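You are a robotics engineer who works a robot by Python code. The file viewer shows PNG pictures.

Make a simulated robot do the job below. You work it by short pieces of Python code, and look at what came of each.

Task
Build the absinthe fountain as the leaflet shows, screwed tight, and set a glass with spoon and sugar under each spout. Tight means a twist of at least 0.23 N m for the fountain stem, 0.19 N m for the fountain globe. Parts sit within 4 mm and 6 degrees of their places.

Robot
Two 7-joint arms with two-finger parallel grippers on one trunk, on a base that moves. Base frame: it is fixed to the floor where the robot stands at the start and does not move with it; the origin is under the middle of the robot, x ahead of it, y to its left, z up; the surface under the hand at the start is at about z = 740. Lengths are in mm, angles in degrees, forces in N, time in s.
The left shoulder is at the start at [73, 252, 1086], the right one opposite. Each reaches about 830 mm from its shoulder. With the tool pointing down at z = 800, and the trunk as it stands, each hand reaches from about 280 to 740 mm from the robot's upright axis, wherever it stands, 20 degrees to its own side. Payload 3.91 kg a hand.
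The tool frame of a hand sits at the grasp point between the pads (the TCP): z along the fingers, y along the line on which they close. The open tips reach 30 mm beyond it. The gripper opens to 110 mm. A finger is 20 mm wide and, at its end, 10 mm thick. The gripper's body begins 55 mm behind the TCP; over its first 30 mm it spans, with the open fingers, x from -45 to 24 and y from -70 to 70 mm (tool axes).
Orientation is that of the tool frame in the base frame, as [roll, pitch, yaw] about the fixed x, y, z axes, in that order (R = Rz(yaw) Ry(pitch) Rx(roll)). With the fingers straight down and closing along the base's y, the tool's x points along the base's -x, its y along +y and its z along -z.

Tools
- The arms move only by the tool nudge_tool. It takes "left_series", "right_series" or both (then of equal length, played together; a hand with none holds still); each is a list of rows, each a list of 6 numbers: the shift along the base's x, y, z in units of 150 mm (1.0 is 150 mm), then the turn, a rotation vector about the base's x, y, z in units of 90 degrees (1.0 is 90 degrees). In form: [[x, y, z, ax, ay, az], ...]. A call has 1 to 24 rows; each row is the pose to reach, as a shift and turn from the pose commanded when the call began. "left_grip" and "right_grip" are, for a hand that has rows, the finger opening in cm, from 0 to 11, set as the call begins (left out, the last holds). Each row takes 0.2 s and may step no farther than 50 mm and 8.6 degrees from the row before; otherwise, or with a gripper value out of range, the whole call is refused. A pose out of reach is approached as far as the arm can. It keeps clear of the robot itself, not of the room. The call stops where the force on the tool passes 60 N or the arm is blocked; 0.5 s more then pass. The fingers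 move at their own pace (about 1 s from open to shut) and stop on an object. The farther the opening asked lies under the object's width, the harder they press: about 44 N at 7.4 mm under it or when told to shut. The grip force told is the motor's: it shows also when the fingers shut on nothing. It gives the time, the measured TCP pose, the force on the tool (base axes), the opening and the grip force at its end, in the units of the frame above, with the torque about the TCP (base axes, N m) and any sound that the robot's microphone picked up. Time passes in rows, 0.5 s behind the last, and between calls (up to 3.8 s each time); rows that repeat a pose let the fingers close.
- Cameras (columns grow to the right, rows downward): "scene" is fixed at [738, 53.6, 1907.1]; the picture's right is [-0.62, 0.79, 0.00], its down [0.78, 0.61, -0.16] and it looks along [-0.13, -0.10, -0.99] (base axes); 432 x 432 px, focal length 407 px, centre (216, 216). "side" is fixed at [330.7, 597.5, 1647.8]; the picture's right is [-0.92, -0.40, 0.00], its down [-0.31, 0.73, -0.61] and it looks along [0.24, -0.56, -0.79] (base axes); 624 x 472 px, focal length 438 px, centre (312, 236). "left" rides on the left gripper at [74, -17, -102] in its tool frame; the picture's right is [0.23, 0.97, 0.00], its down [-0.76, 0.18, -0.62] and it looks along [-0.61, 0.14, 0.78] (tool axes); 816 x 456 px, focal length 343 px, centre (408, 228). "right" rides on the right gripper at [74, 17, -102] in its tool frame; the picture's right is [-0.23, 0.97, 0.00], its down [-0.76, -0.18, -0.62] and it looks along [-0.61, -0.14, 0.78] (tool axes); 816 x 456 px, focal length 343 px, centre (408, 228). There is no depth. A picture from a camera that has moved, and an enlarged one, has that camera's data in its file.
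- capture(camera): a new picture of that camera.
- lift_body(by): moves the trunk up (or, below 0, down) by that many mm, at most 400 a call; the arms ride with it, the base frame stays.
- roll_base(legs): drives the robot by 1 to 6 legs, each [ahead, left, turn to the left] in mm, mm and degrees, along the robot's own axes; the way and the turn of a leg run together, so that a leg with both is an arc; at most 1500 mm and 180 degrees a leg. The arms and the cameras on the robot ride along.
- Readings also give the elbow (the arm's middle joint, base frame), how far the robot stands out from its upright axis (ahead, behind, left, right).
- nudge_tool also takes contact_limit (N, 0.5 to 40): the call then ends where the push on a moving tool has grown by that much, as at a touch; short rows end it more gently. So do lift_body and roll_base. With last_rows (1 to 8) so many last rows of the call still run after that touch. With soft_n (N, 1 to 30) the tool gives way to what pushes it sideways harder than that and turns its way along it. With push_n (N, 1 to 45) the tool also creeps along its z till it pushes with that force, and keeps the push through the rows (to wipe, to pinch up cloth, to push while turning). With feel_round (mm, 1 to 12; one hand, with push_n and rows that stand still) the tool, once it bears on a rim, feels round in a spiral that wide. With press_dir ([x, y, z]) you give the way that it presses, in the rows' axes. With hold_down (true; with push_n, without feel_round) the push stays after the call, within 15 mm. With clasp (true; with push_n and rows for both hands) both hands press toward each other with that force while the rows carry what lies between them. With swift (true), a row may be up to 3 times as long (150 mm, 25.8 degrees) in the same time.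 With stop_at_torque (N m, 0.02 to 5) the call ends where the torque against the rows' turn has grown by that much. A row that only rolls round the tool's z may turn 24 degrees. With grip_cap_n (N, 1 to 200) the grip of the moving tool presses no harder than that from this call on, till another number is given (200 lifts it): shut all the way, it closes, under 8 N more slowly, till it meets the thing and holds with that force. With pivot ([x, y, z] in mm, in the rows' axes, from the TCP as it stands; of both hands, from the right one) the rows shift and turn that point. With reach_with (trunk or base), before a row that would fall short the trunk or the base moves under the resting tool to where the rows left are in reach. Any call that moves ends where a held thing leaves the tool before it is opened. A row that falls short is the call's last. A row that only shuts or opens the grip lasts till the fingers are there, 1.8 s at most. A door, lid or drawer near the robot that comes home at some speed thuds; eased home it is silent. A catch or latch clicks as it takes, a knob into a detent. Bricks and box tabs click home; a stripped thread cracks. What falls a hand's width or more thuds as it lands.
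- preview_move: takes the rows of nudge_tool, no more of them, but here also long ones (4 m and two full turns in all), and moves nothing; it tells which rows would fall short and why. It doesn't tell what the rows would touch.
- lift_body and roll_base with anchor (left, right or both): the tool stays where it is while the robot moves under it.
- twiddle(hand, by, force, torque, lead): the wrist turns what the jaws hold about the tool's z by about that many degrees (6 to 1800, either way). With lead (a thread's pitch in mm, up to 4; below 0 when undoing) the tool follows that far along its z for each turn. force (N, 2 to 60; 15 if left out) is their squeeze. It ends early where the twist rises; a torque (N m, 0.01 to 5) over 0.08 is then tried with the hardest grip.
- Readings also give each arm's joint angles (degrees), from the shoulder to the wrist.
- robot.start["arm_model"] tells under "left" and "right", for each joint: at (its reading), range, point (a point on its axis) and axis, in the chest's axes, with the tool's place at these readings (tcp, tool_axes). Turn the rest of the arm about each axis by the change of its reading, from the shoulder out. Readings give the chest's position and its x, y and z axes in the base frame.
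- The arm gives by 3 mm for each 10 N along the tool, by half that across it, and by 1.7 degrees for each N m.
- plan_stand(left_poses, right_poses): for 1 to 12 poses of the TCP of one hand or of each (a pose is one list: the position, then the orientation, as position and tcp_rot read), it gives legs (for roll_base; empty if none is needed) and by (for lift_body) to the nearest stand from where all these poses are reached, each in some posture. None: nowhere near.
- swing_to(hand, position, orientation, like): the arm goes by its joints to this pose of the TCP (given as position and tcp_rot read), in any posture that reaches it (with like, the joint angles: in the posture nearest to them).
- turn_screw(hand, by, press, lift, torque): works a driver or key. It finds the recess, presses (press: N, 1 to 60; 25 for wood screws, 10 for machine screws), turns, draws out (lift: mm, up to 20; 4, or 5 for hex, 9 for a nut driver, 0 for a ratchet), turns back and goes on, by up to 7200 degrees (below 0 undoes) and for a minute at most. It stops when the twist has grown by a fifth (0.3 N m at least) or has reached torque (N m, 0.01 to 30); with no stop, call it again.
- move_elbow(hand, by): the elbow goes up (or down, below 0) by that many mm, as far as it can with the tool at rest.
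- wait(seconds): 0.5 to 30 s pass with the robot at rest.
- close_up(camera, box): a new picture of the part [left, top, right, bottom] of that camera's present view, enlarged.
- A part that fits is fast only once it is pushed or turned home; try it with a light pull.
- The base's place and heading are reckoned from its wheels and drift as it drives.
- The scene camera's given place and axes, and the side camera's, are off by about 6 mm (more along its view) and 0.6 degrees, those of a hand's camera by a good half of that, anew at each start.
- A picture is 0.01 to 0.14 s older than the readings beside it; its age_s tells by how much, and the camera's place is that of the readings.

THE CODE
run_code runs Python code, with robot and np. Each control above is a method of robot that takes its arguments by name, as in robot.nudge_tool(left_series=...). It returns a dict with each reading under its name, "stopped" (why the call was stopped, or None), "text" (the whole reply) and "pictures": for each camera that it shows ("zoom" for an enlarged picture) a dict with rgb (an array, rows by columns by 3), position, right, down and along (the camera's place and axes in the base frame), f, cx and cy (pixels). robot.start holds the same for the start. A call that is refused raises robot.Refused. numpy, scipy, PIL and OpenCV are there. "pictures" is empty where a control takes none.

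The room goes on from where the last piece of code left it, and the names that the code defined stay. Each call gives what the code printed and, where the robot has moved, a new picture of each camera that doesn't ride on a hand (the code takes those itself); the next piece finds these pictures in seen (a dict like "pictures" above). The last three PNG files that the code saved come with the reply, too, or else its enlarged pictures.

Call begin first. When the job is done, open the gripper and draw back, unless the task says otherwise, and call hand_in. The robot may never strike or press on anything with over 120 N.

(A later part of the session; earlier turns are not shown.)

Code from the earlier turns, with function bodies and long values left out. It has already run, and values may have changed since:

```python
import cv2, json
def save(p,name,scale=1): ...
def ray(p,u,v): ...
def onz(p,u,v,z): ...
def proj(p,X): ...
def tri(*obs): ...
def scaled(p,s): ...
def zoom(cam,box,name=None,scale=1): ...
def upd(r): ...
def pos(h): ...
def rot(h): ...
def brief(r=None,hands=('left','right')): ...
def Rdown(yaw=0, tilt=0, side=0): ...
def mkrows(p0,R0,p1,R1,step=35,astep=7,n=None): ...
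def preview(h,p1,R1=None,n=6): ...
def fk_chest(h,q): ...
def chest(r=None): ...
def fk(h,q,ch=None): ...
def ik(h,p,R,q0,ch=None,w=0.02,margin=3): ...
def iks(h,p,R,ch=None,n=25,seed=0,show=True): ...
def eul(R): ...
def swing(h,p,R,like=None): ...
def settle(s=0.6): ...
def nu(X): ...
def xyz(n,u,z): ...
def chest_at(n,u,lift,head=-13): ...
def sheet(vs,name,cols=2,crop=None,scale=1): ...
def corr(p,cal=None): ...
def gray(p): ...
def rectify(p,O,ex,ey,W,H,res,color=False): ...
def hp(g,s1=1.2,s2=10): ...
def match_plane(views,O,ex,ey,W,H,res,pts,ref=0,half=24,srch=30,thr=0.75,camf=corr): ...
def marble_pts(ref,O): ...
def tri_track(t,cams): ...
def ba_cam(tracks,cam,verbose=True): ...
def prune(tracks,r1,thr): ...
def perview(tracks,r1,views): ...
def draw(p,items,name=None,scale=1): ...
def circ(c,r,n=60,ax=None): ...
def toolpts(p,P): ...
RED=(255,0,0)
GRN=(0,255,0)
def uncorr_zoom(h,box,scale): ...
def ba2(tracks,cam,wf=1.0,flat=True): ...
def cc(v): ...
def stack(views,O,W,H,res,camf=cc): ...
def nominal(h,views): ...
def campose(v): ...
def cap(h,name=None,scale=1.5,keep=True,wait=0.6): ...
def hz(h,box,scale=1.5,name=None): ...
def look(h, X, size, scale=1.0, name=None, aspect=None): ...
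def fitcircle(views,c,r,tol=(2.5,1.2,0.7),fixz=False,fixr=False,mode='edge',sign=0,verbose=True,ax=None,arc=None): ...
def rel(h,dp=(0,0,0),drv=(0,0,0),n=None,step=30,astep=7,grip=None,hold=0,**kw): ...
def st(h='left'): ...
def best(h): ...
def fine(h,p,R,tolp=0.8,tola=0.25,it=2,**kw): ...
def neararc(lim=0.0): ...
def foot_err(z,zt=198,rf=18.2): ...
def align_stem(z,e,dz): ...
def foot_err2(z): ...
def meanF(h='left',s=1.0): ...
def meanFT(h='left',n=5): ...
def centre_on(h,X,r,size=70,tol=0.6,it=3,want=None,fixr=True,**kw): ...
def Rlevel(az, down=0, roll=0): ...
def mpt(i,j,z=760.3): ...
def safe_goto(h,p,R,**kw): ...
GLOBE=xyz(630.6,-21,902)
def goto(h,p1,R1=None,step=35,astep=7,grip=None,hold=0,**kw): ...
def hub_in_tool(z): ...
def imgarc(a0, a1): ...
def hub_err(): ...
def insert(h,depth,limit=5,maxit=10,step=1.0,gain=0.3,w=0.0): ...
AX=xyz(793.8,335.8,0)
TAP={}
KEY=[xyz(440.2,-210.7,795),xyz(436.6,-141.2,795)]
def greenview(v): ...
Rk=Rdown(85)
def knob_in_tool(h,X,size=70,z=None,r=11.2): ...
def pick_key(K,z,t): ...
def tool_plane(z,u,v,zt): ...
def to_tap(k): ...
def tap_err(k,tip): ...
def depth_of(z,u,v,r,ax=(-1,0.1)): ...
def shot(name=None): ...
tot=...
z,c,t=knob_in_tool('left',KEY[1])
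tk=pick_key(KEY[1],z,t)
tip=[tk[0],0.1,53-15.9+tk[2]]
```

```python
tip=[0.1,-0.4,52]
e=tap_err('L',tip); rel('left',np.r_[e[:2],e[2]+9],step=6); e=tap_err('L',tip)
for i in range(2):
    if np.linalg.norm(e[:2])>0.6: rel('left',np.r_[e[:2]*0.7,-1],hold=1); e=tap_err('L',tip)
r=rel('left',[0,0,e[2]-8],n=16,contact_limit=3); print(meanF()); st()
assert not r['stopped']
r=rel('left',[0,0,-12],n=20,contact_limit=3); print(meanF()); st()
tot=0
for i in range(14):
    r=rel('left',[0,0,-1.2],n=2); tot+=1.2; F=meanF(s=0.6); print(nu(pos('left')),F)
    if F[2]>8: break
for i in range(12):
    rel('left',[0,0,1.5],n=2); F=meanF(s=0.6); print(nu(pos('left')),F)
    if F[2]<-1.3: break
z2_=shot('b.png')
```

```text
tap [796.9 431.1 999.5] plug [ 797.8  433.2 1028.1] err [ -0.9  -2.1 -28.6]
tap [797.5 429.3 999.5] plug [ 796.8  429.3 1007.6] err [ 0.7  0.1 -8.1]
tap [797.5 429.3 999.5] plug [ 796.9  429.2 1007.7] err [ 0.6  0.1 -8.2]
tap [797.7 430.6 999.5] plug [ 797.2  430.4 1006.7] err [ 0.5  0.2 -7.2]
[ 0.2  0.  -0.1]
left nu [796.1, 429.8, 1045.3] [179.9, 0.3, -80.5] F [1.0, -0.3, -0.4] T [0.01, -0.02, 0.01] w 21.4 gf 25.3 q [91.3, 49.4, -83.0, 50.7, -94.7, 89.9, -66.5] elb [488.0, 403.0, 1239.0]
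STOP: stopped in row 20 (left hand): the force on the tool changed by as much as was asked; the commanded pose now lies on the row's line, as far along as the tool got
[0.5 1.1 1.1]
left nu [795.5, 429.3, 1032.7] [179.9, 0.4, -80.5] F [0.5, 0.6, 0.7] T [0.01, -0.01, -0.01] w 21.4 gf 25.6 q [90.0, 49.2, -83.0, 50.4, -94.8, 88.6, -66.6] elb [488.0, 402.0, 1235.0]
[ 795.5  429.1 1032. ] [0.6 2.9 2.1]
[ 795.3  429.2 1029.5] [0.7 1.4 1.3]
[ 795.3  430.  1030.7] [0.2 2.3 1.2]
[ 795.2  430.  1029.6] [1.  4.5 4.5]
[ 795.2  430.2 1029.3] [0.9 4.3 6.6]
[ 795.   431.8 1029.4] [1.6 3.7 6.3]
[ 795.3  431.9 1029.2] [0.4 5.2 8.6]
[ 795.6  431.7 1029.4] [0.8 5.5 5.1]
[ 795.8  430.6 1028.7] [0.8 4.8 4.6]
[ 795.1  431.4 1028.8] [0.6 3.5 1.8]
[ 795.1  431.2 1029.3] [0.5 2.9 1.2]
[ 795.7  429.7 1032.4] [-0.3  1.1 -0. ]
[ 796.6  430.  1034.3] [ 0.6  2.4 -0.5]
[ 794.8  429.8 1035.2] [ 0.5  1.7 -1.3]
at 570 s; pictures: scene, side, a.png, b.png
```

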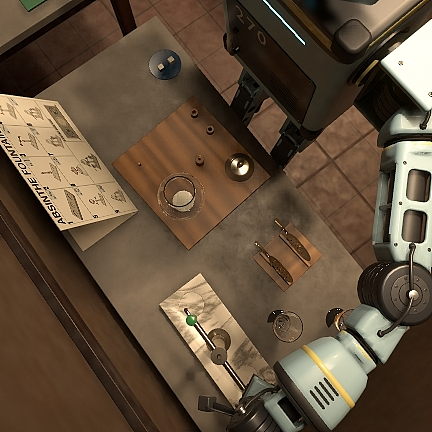

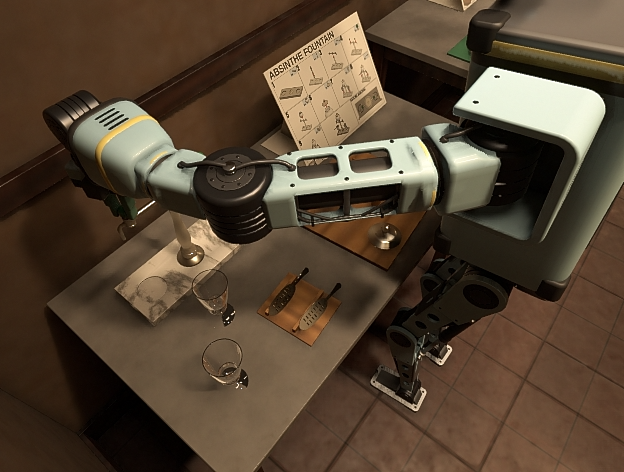

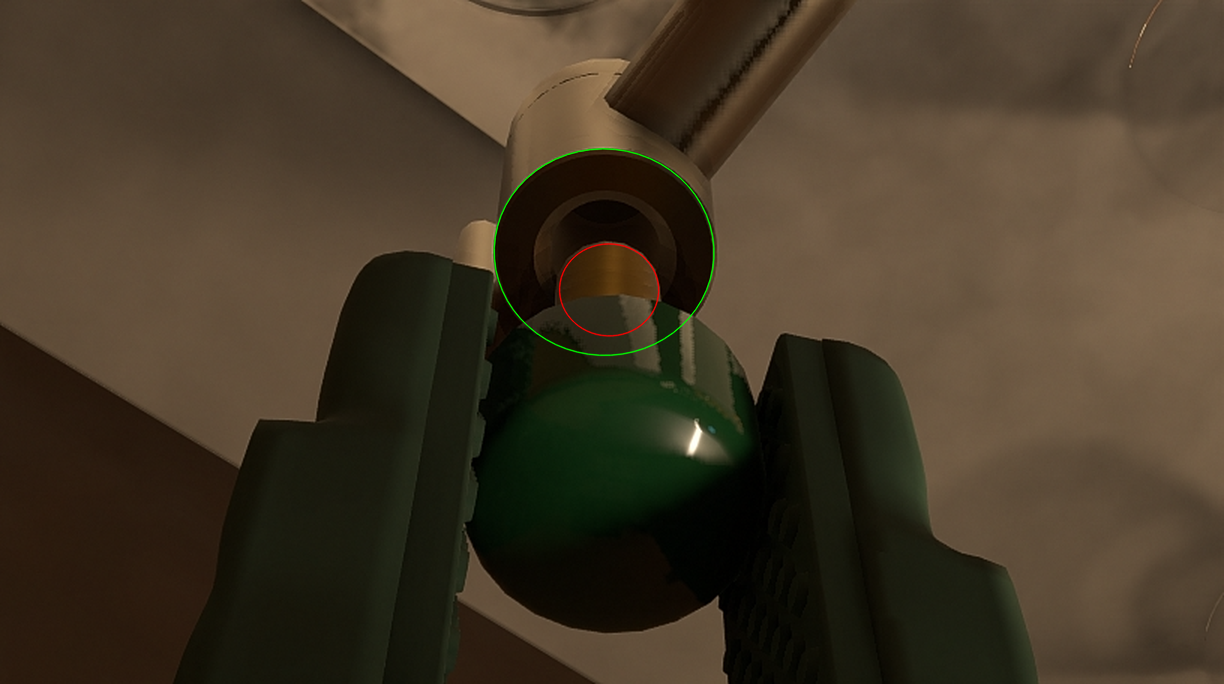

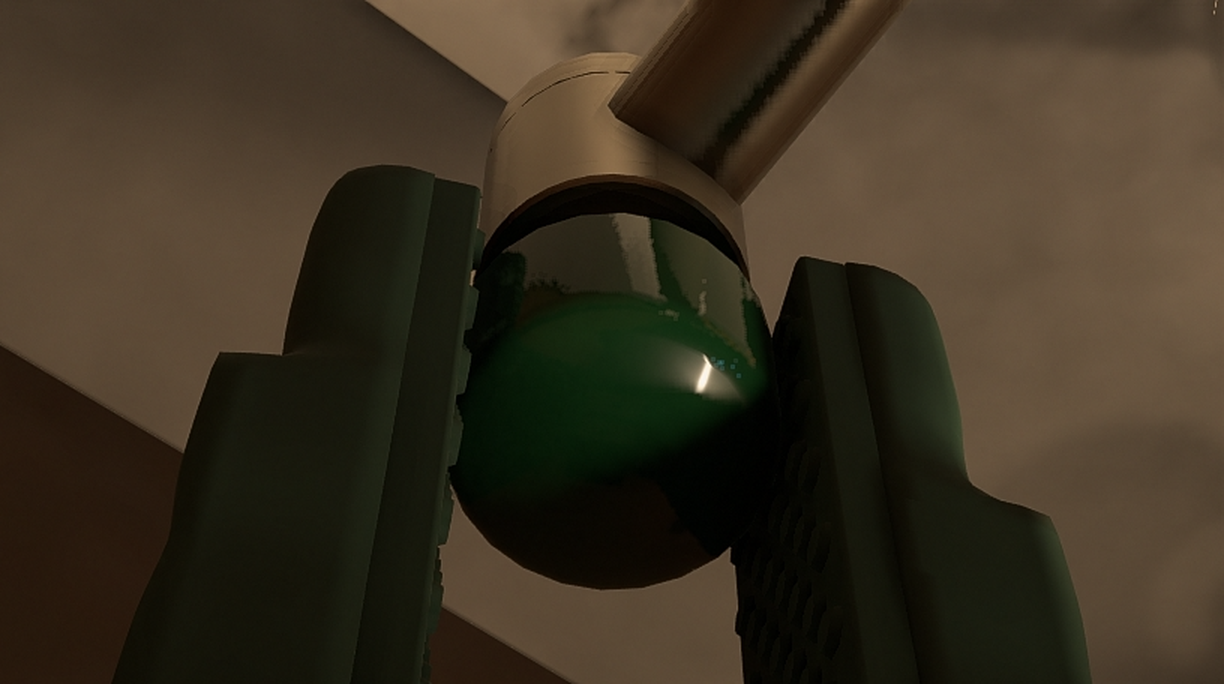

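```python
rel('left',[0,0.5,-1.5],n=2); print(meanF())
rel('left',grip=4.5,hold=4); rel('left',[0,0,100],step=15)
safe_goto('left',xyz(620,80,1130),Rdown(100),grip=11)
def heading_scene(show='c.png'):
    z=look('scene',AX+[0,0,1000],300,2.4); a=np.asarray(z['rgb']).astype(float)
    m=((a[...,1]-a[...,0])>8)&(a[...,1]>a[...,2]+8); out={}
    for k in 'LR':
        uv=proj(z,TAP[k]+[0,0,17]); jj,ii=np.nonzero(m); s=np.hypot(ii-uv[0],jj-uv[1])<90
        hull=cv2.convexHull(np.c_[ii[s],jj[s]].astype(np.int32)); M=cv2.moments(hull)
        out[k]=onz(z,M['m10']/M['m00']+.5,M['m01']/M['m00']+.5,999.5+14)
    d=out['L']-out['R']; h=np.degrees(np.arctan2(d[1],d[0])); print('keys',nu(out['L']),nu(out['R']),'heading',round(h,2))
    if show: draw(z,[([out['L'],out['R']],RED)],show)
    return h
heading_scene()
GVW=[]
for p,R in [(xyz(640,-20,1050),Rdown(167)),(xyz(630,-30,1000),Rdown(77))]:
    safe_goto('left',p,R); GVW.append(look('left',GLOBE,150,1.5))
g,rg=fitcircle(GVW,GLOBE,38.6,mode='dark',tol=(3,1.5))
sheet([{'rgb':draw(v,[(circ(g,rg),GRN,'line')])} for v in GVW],'a.png',1)
```

```text
[0.5 1.2 0.7]
goto left err [ 4.3 -2.9 -0.8] 0.17 None
keys [ 795.9  430.6 1013.5] [ 791.8  239.4 1013.5] heading 75.76
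circle nu [631.56, -20.59, 902.93] r 38.73 n [82, 76] mad 0.25
at 586 s; pictures: scene, side, c.png, a.png
```

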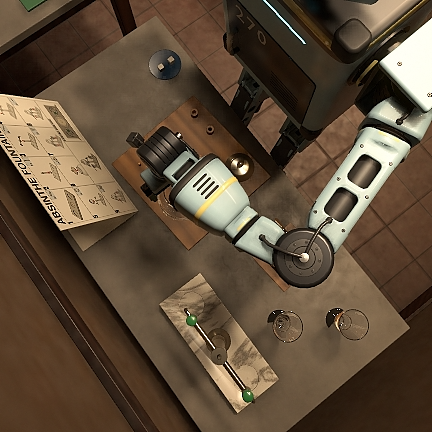

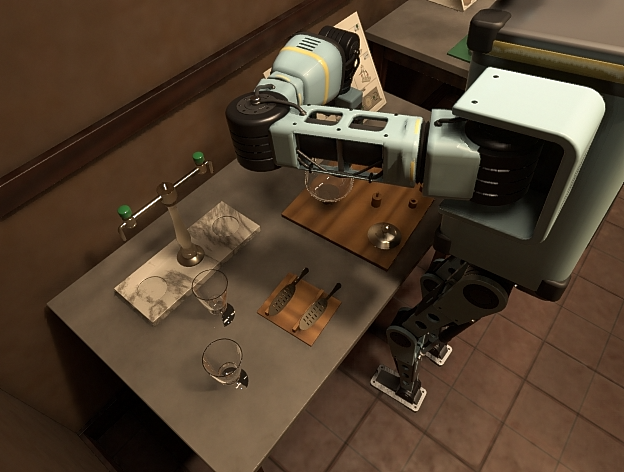

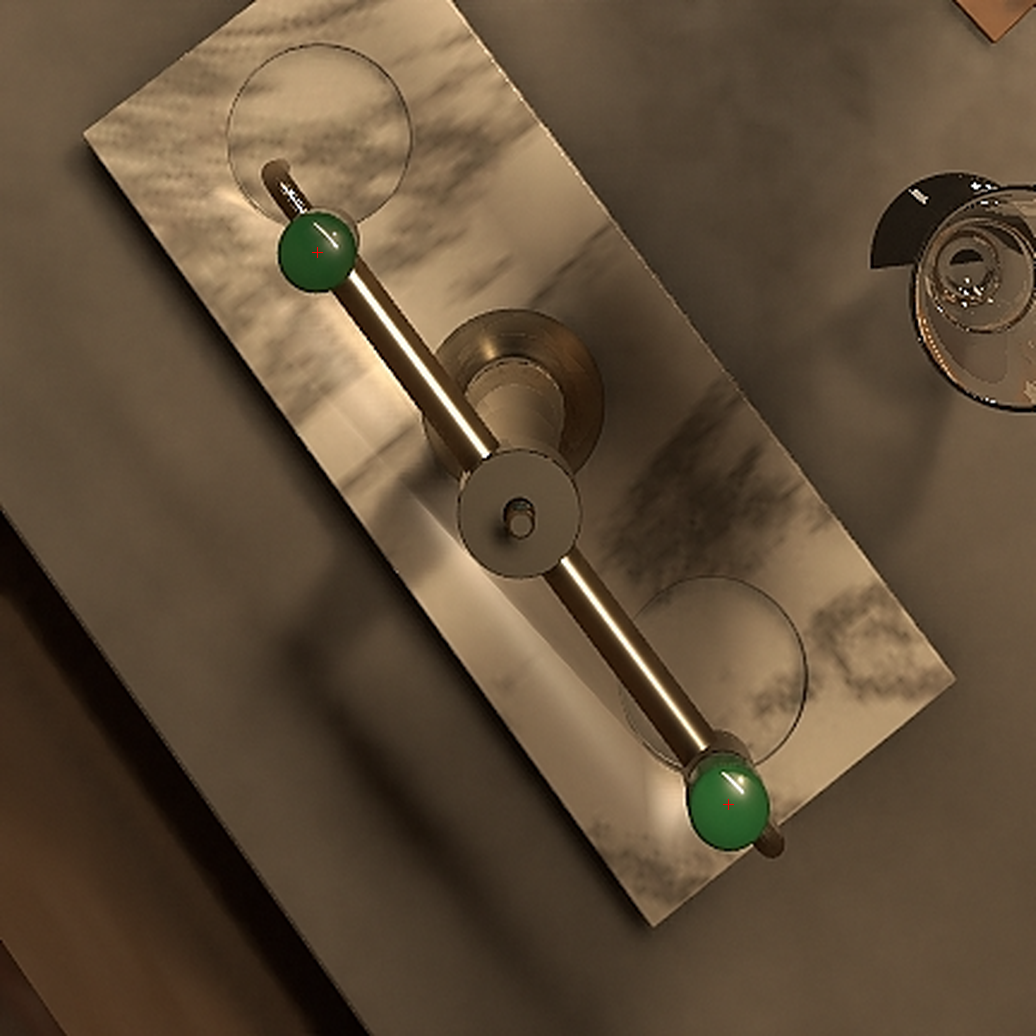

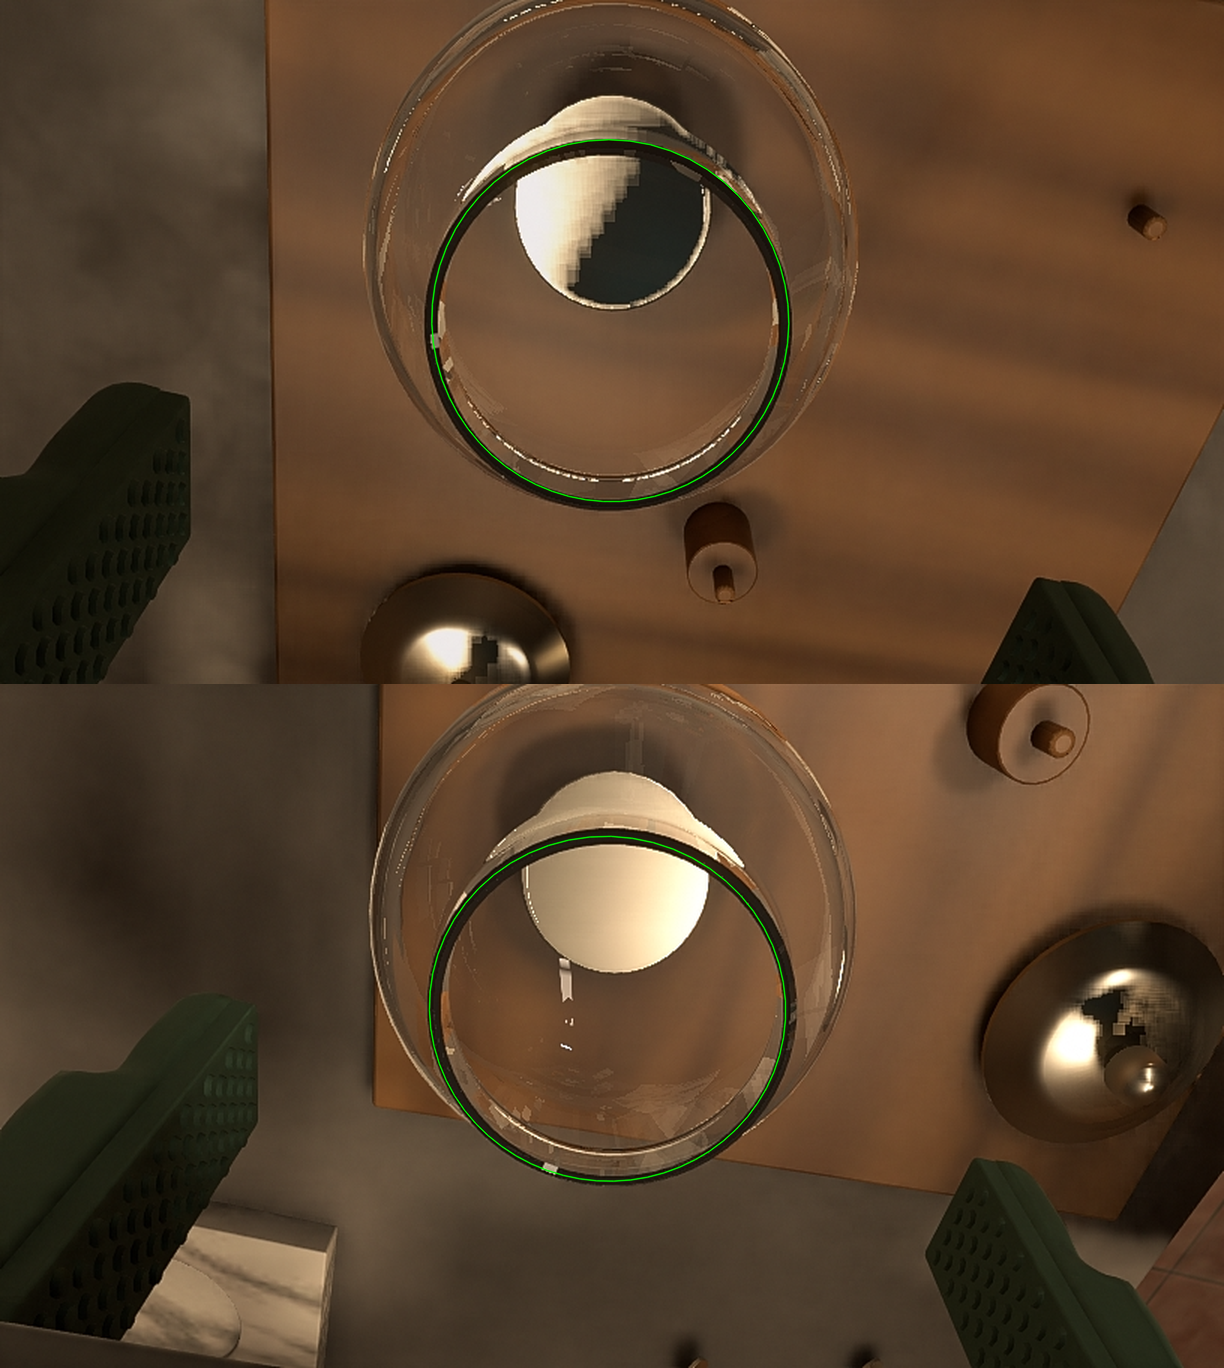

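```python
GLOBE=xyz(631.2,-20.8,902.6)
Rg=Rdown(95)
safe_goto('left',GLOBE+[0,0,50],Rg,step=15); fine('left',GLOBE+[0,0,50],Rg)
def rim_in_tool(X,size=130,zfix=True,name='a.png'):
    settle(); z=look('left',X,size,1.5)
    c,r_=fitcircle([z],X,40.0,fixz=zfix,fixr=not zfix,sign=1,tol=(2.5,1.2,0.7),verbose=False)
    t=z['tR'].inv().apply(c-z['tp']); print('rim in tool',t,'nu',nu(c),'r',round(r_,2))
    if name: draw(z,[(circ(c,r_),GRN,'line')],name)
    return z,c,t
z,c,t=rim_in_tool(GLOBE)
r=rel('left',z['tR'].apply([t[0],t[1],0])+[0,0,-(t[2]-17.5)],step=5,contact_limit=3); print(meanF()); st()
z,c,t=rim_in_tool(GLOBE,name='b.png')
zs=look('side',GLOBE-[0,0,20],200,1.5,'c.png')
```

```text
rim in tool [ 1.2  0.7 49.6] nu [631.1 -20.2 902.6] r 40.01
[-0.1 -0.  -0.1]
left nu [628.8, -21.7, 920.4] [-179.7, 0.0, -85.2] F [0.4, 0.1, -0.6] T [0.02, 0.01, 0.01] w 109.7 gf 0.2 q [82.0, 22.4, -97.8, 101.9, -106.9, 80.0, 9.7] elb [558.0, 269.0, 1171.0]
rim in tool [-1.3 -1.3 17.9] nu [629.8 -20.  902.6] r 40.36
at 595 s; pictures: scene, side, a.png, b.png, c.png
```

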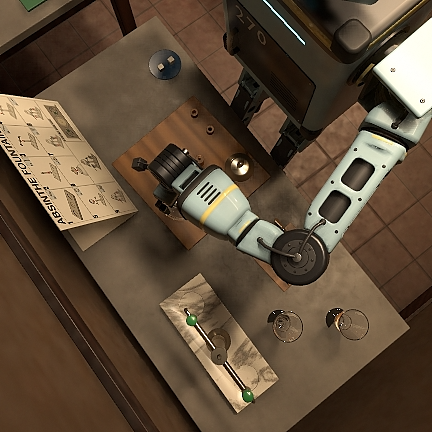

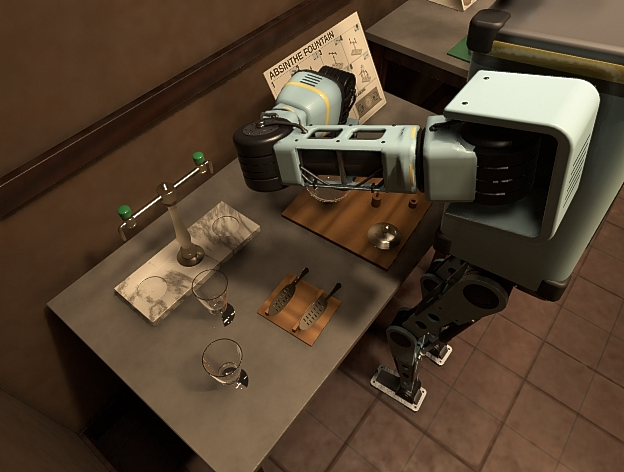

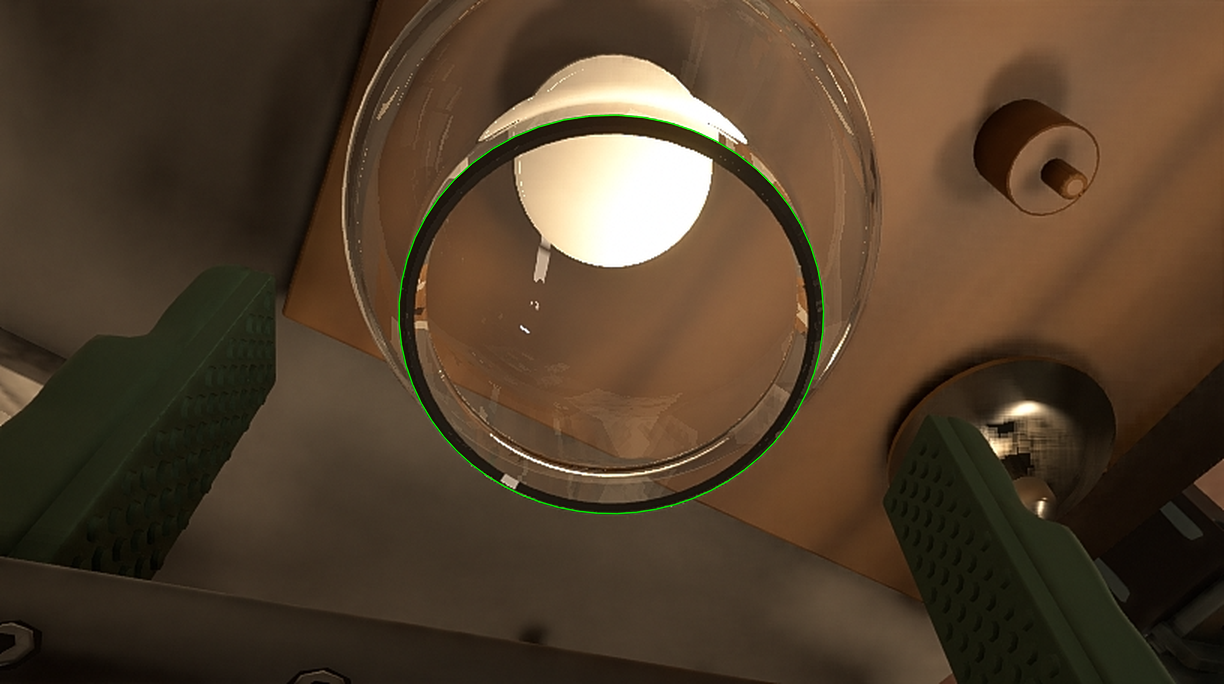

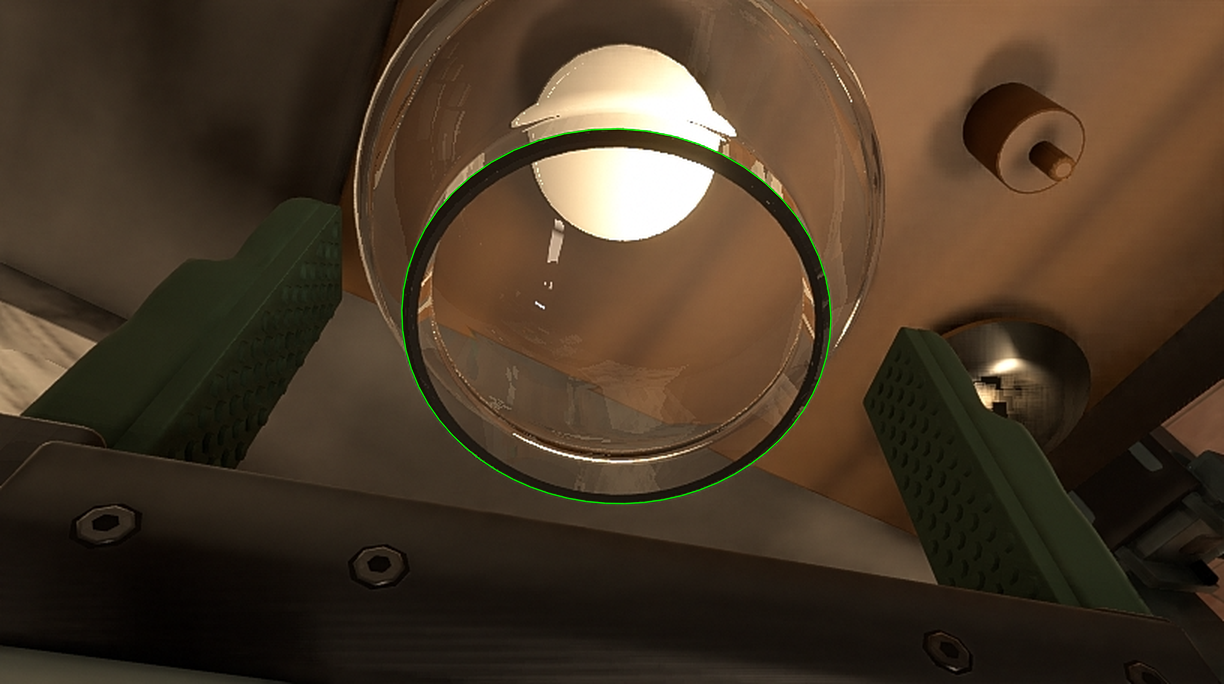

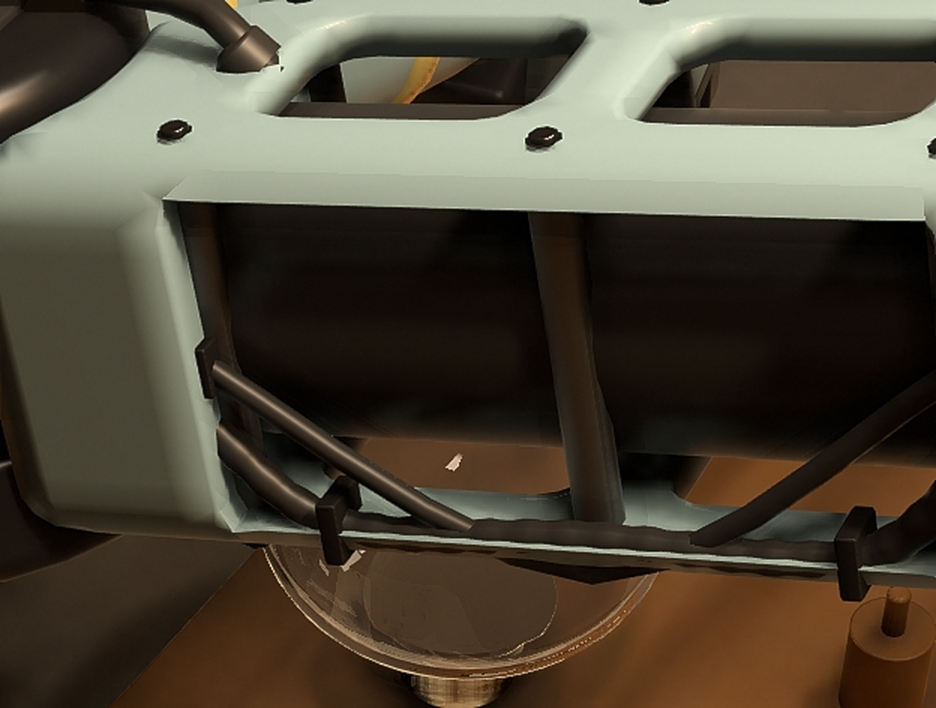

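```python
rel('left',z['tR'].apply([t[0],t[1],0])*0.8+[0,0,-1],hold=1)
z,c,t=rim_in_tool(GLOBE,name=None)
if np.linalg.norm(t[:2])>0.9:
    rel('left',z['tR'].apply([t[0],t[1],0])*0.7,hold=1); z,c,t=rim_in_tool(GLOBE,name=None)
print(preview('left',AX+[0,0,1220],Rdown(150),n=10))
rel('left',grip=0,hold=4,grip_cap_n=28); print(meanF()); st()
z0g,c,t0g=rim_in_tool(GLOBE,name=None)
fl,rfl=fitcircle([z0g],xyz(630.5,-20.5,786.3),29.7,fixz=True,arc=imgarc(205,335)); print('floor in tool',z0g['tR'].inv().apply(fl-z0g['tp']))
r=rel('left',[0,0,8],step=2,contact_limit=15); print(meanF()); 
r=rel('left',[0,0,32],step=4,contact_limit=10); print(meanF()); st()
v=cap('left',keep=False)
z,c,t=rim_in_tool(toolpts(v,t0g),name='a.png')
zs=look('side',GLOBE-[0,0,110],120,1.5,'c.png')
```

```text
rim in tool [-0.6 -0.1 17.5] nu [629.7 -21.4 902.6] r 40.31
every row is in reach
[-0.2  0.1 -0.1]
left nu [630.6, -20.6, 920.5] [179.7, 0.0, -85.2] F [0.5, 0.3, -0.1] T [-0.01, -0.02, 0.01] w 80.1 gf 25.2 q [81.9, 22.5, -97.6, 101.4, -106.3, 79.9, 8.8] elb [555.0, 273.0, 1173.0]
rim in tool [-0.5  0.1 17.3] nu [629.2 -21.7 902.6] r 40.21
circle nu [629.29, -22.19, 786.3] r 29.11 n [29] mad 0.08
floor in tool [ -0.   -0.6 133.6]
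[ 0.4 -0.3 -4.5]
[ 0.5  0.2 -4.7]
left nu [630.0, -21.4, 958.5] [179.7, 0.0, -85.2] F [0.4, 0.5, -5.1] T [0.0, 0.0, 0.0] w 80.1 gf 25.3 q [85.1, 23.3, -95.1, 104.1, -102.8, 83.3, 9.7] elb [560.0, 276.0, 1193.0]
rim in tool [-0.5  0.  17.3] nu [630.3 -21.3 940. ] r 40.13
at 607 s; pictures: scene, side, a.png, c.png
```

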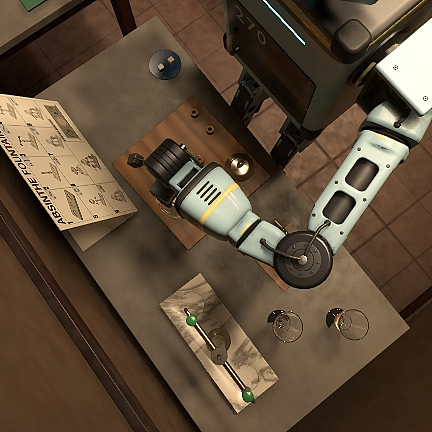

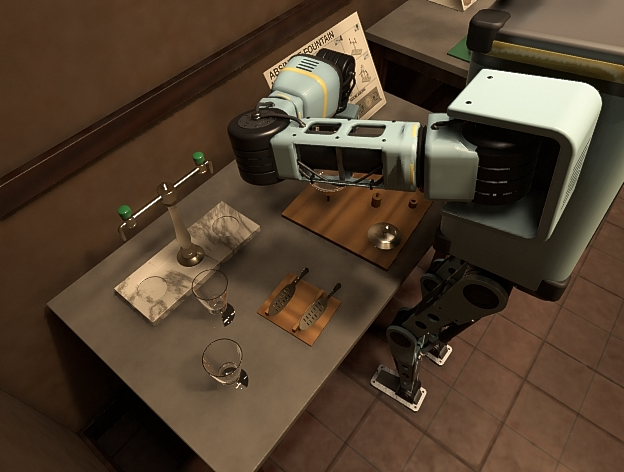

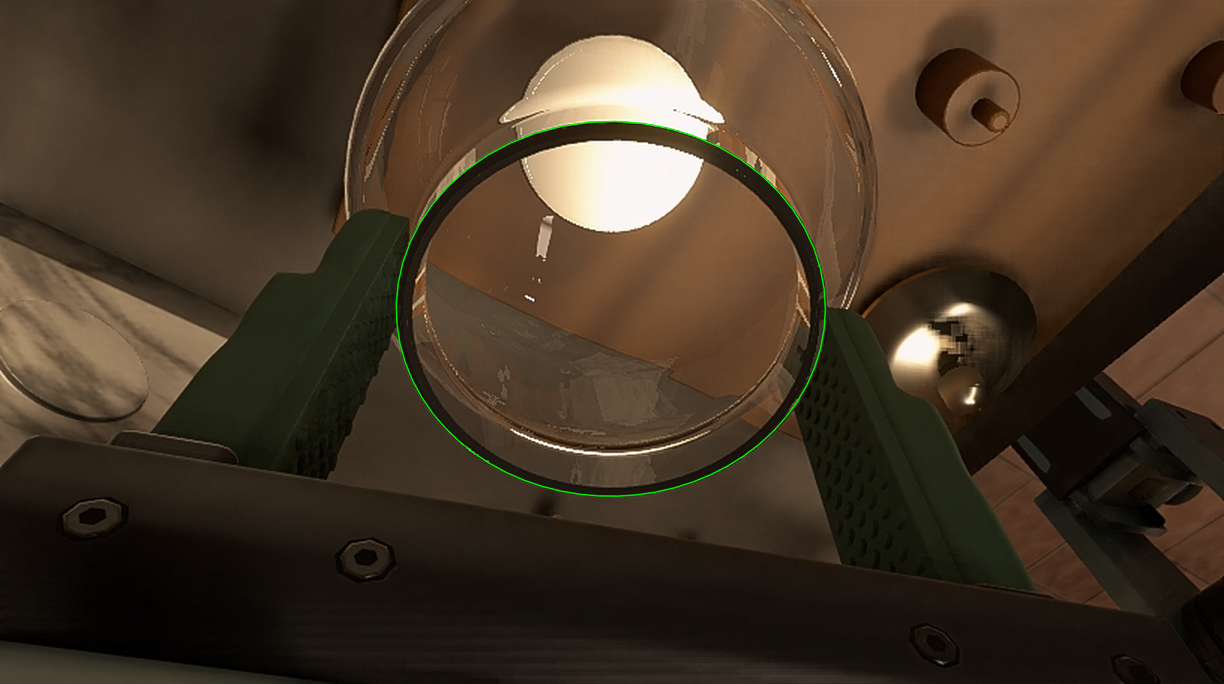

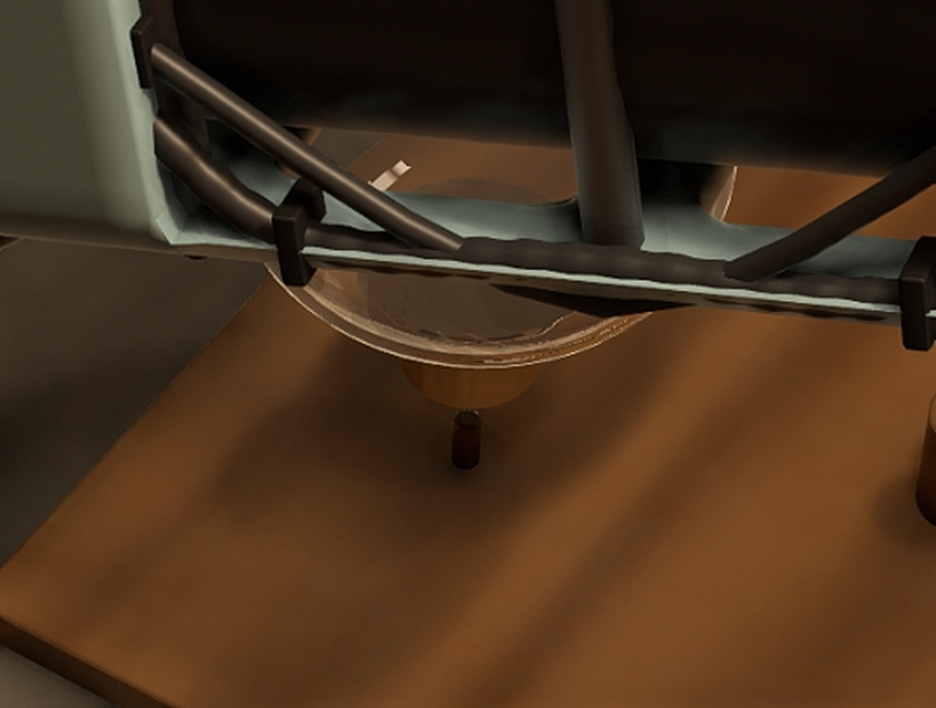

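```python
safe_goto('left',xyz(640,-20,1100),Rg,step=15)
r=upd(robot.move_elbow(hand='left',by=40)); st()
safe_goto('left',xyz(680,100,1225),Rdown(130),step=15,astep=4); st()
Rq=Rdown(165)
safe_goto('left',AX+[0,0,1225],Rq,step=15,astep=4); st()
safe_goto('left',AX+[0,0,1198],Rq,step=8); fine('left',AX+[0,0,1198],Rq); settle(); st()
v=cap('left','b.png')
z=look('left',AX+[0,0,1030],150,1.5,'a.png')
zs=look('side',AX+[0,0,1020],130,1.5,'c.png')
```

```text
left nu [642.6, -18.0, 1100.1] [-179.9, 0.0, -84.7] F [-0.5, 0.2, -4.6] T [0.03, 0.04, 0.01] w 80.1 gf 25.6 q [105.4, 24.1, -94.5, 105.5, -83.1, 87.0, 9.1] elb [566.0, 279.0, 1304.0]
left nu [678.8, 100.3, 1225.8] [180.0, 0.1, -50.1] F [-0.2, 0.3, -4.8] T [-0.01, 0.02, -0.03] w 80.1 gf 25.0 q [118.2, 38.1, -90.7, 99.3, -71.8, 99.2, 25.4] elb [512.0, 355.0, 1359.0]
left nu [795.5, 337.3, 1225.2] [-179.7, 0.0, -15.2] F [0.3, 0.0, -4.8] T [-0.03, 0.0, 0.0] w 80.1 gf 25.8 q [115.8, 43.7, -95.5, 57.9, -82.8, 103.6, 11.9] elb [499.0, 379.0, 1342.0]
left nu [793.4, 336.3, 1196.4] [179.9, -0.1, -15.1] F [-0.6, -1.2, -5.3] T [-0.02, 0.02, -0.01] w 80.1 gf 25.5 q [113.6, 45.6, -97.1, 61.5, -82.1, 99.8, 13.6] elb [495.0, 388.0, 1329.0]
at 626 s; pictures: scene, side, b.png, a.png, c.png
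```

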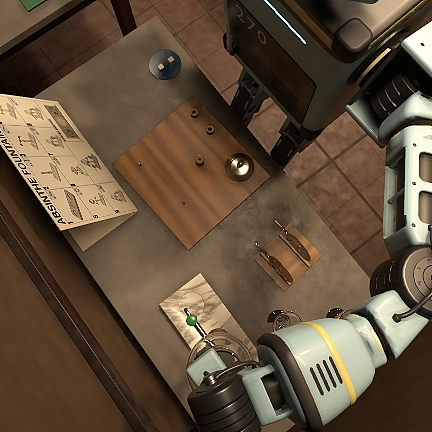

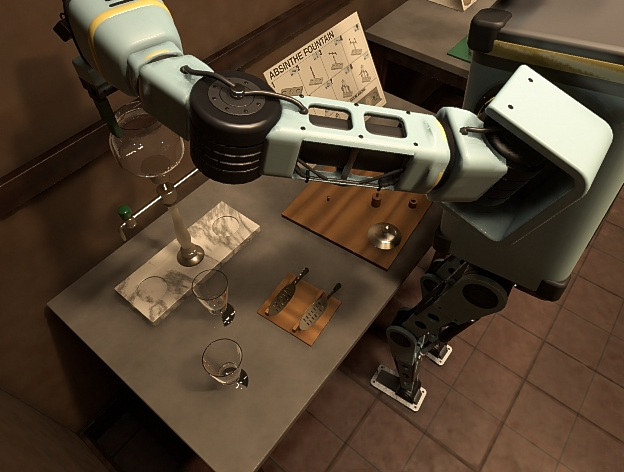

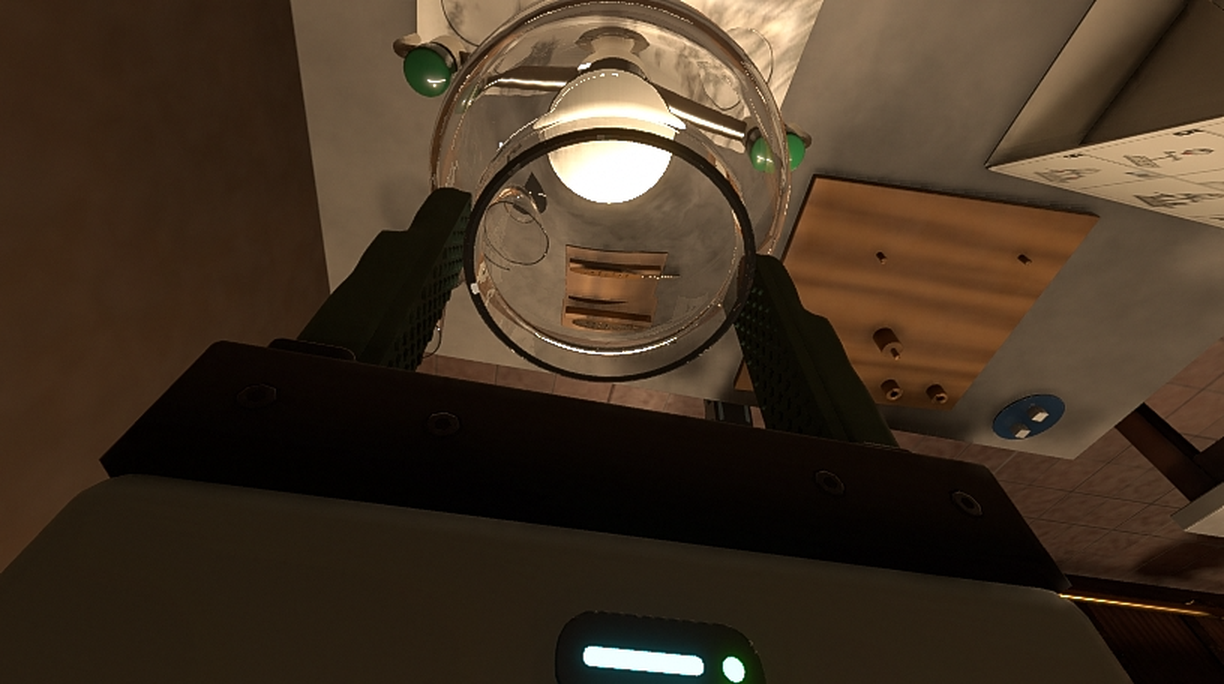

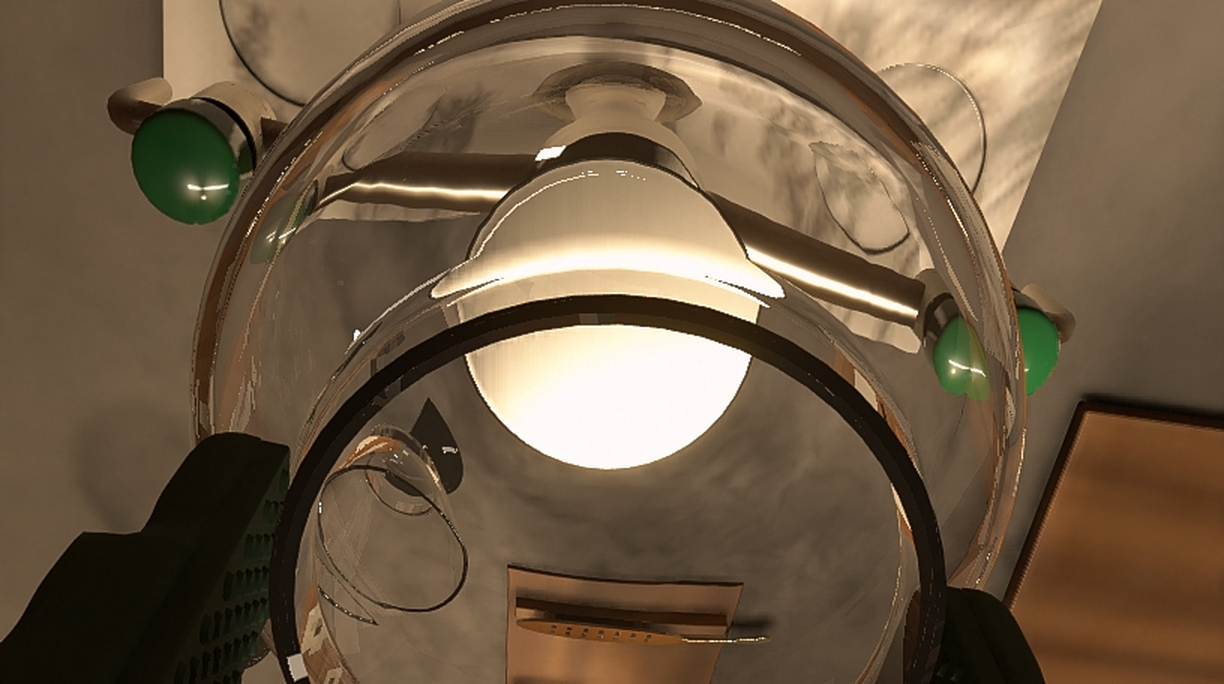

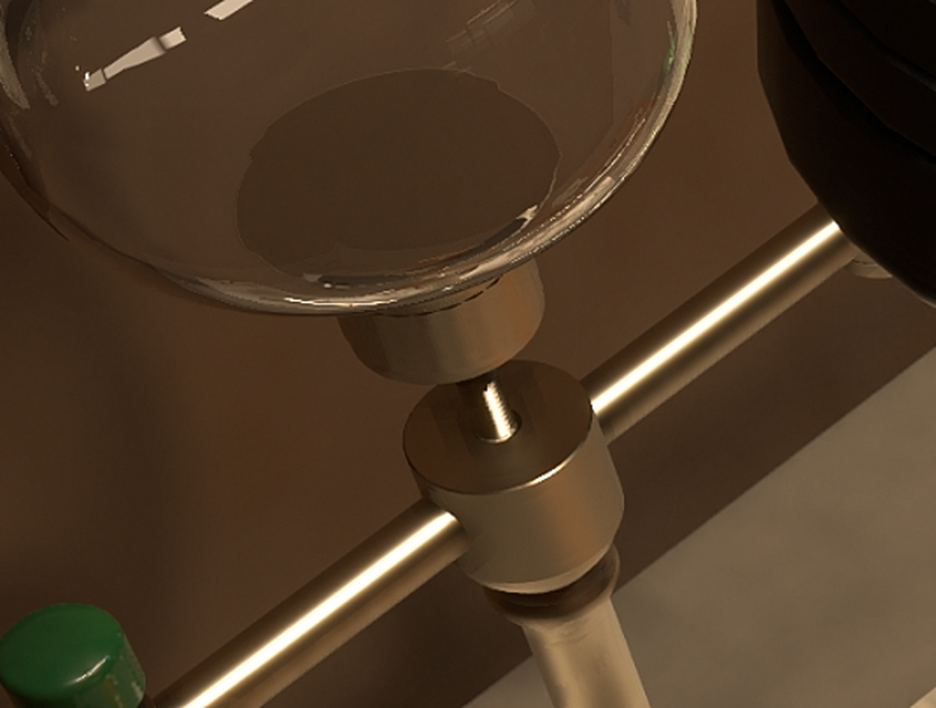

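```python
def globe_err(hd=75.76):
    settle(); z=look('left',AX+[0,0,1030],150,1.5)
    um=np.array([np.cos(np.radians(hd)),np.sin(np.radians(hd)),0])
    k,rk=fitcircle([greenview(z)],AX+95.3*um+[0,0,1019.6],11.4,fixz=True,fixr=True,arc=imgarc(150,350),sign=-1,verbose=False,tol=(3.5,1.5,0.7))
    ax=k-95.3*um
    fl,_=fitcircle([z],toolpts(z,[0,-0.6,133.6]),29.11,fixz=True,fixr=True,arc=imgarc(200,340),verbose=False,sign=-1)
    ft=z['tR'].inv().apply(fl-z['tp']); rt=np.array([-0.5,0,17.3]); bt=rt+(ft-rt)*152/116.3; b=toolpts(z,bt)
    print('axis by key',nu(ax),'floor in tool',ft,'bottom',nu(b),'err',nu(ax-b)[:2],'err vs AX',nu(AX-b)[:2],'lean',(z['tR'].apply(bt-rt)[:2]/152*57.3).round(2).tolist())
    draw(z,[(circ(k,11.4),RED,'line'),(circ(fl,29.11),GRN,'line')],'a.png')
    zs=look('side',AX+[0,0,1010],100,1.5)
    h,_=fitcircle([zs],AX+[0,0,999.7],17.6,fixz=True,fixr=True,verbose=False,arc=imgarc(150,20))
    s,rs=fitcircle([zs],b,17,fixz=True,verbose=False,arc=imgarc(200,350))
    rr=np.asarray(zs['right']); print('side: hub',nu(h),'socket',nu(s),'r',round(rs,1),'hub-socket',nu(h-s),'across view',round((h-s)@rr,2),'hand says',round((ax-b)@rr,2))
    draw(zs,[(circ(h,17.6),RED,'line'),(circ(s,rs),GRN,'line')],'c.png')
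    return ax-b,h-s,b
e,es,b=globe_err()
```

```text
axis by key [ 795.2  334.6 1019.6] floor in tool [  0.2  -0.8 133.6] bottom [ 794.8  337.  1027.3] err [ 0.4 -2.3] err vs AX [-1.  -1.2] lean [0.66, 0.29]
side: hub [793.7 335.9 999.7] socket [ 796.9  335.3 1027.3] r 18.1 hub-socket [ -3.3   0.5 -27.6] across view 2.3 hand says 1.07
at 626 s; pictures: scene, side, a.png, c.png
```

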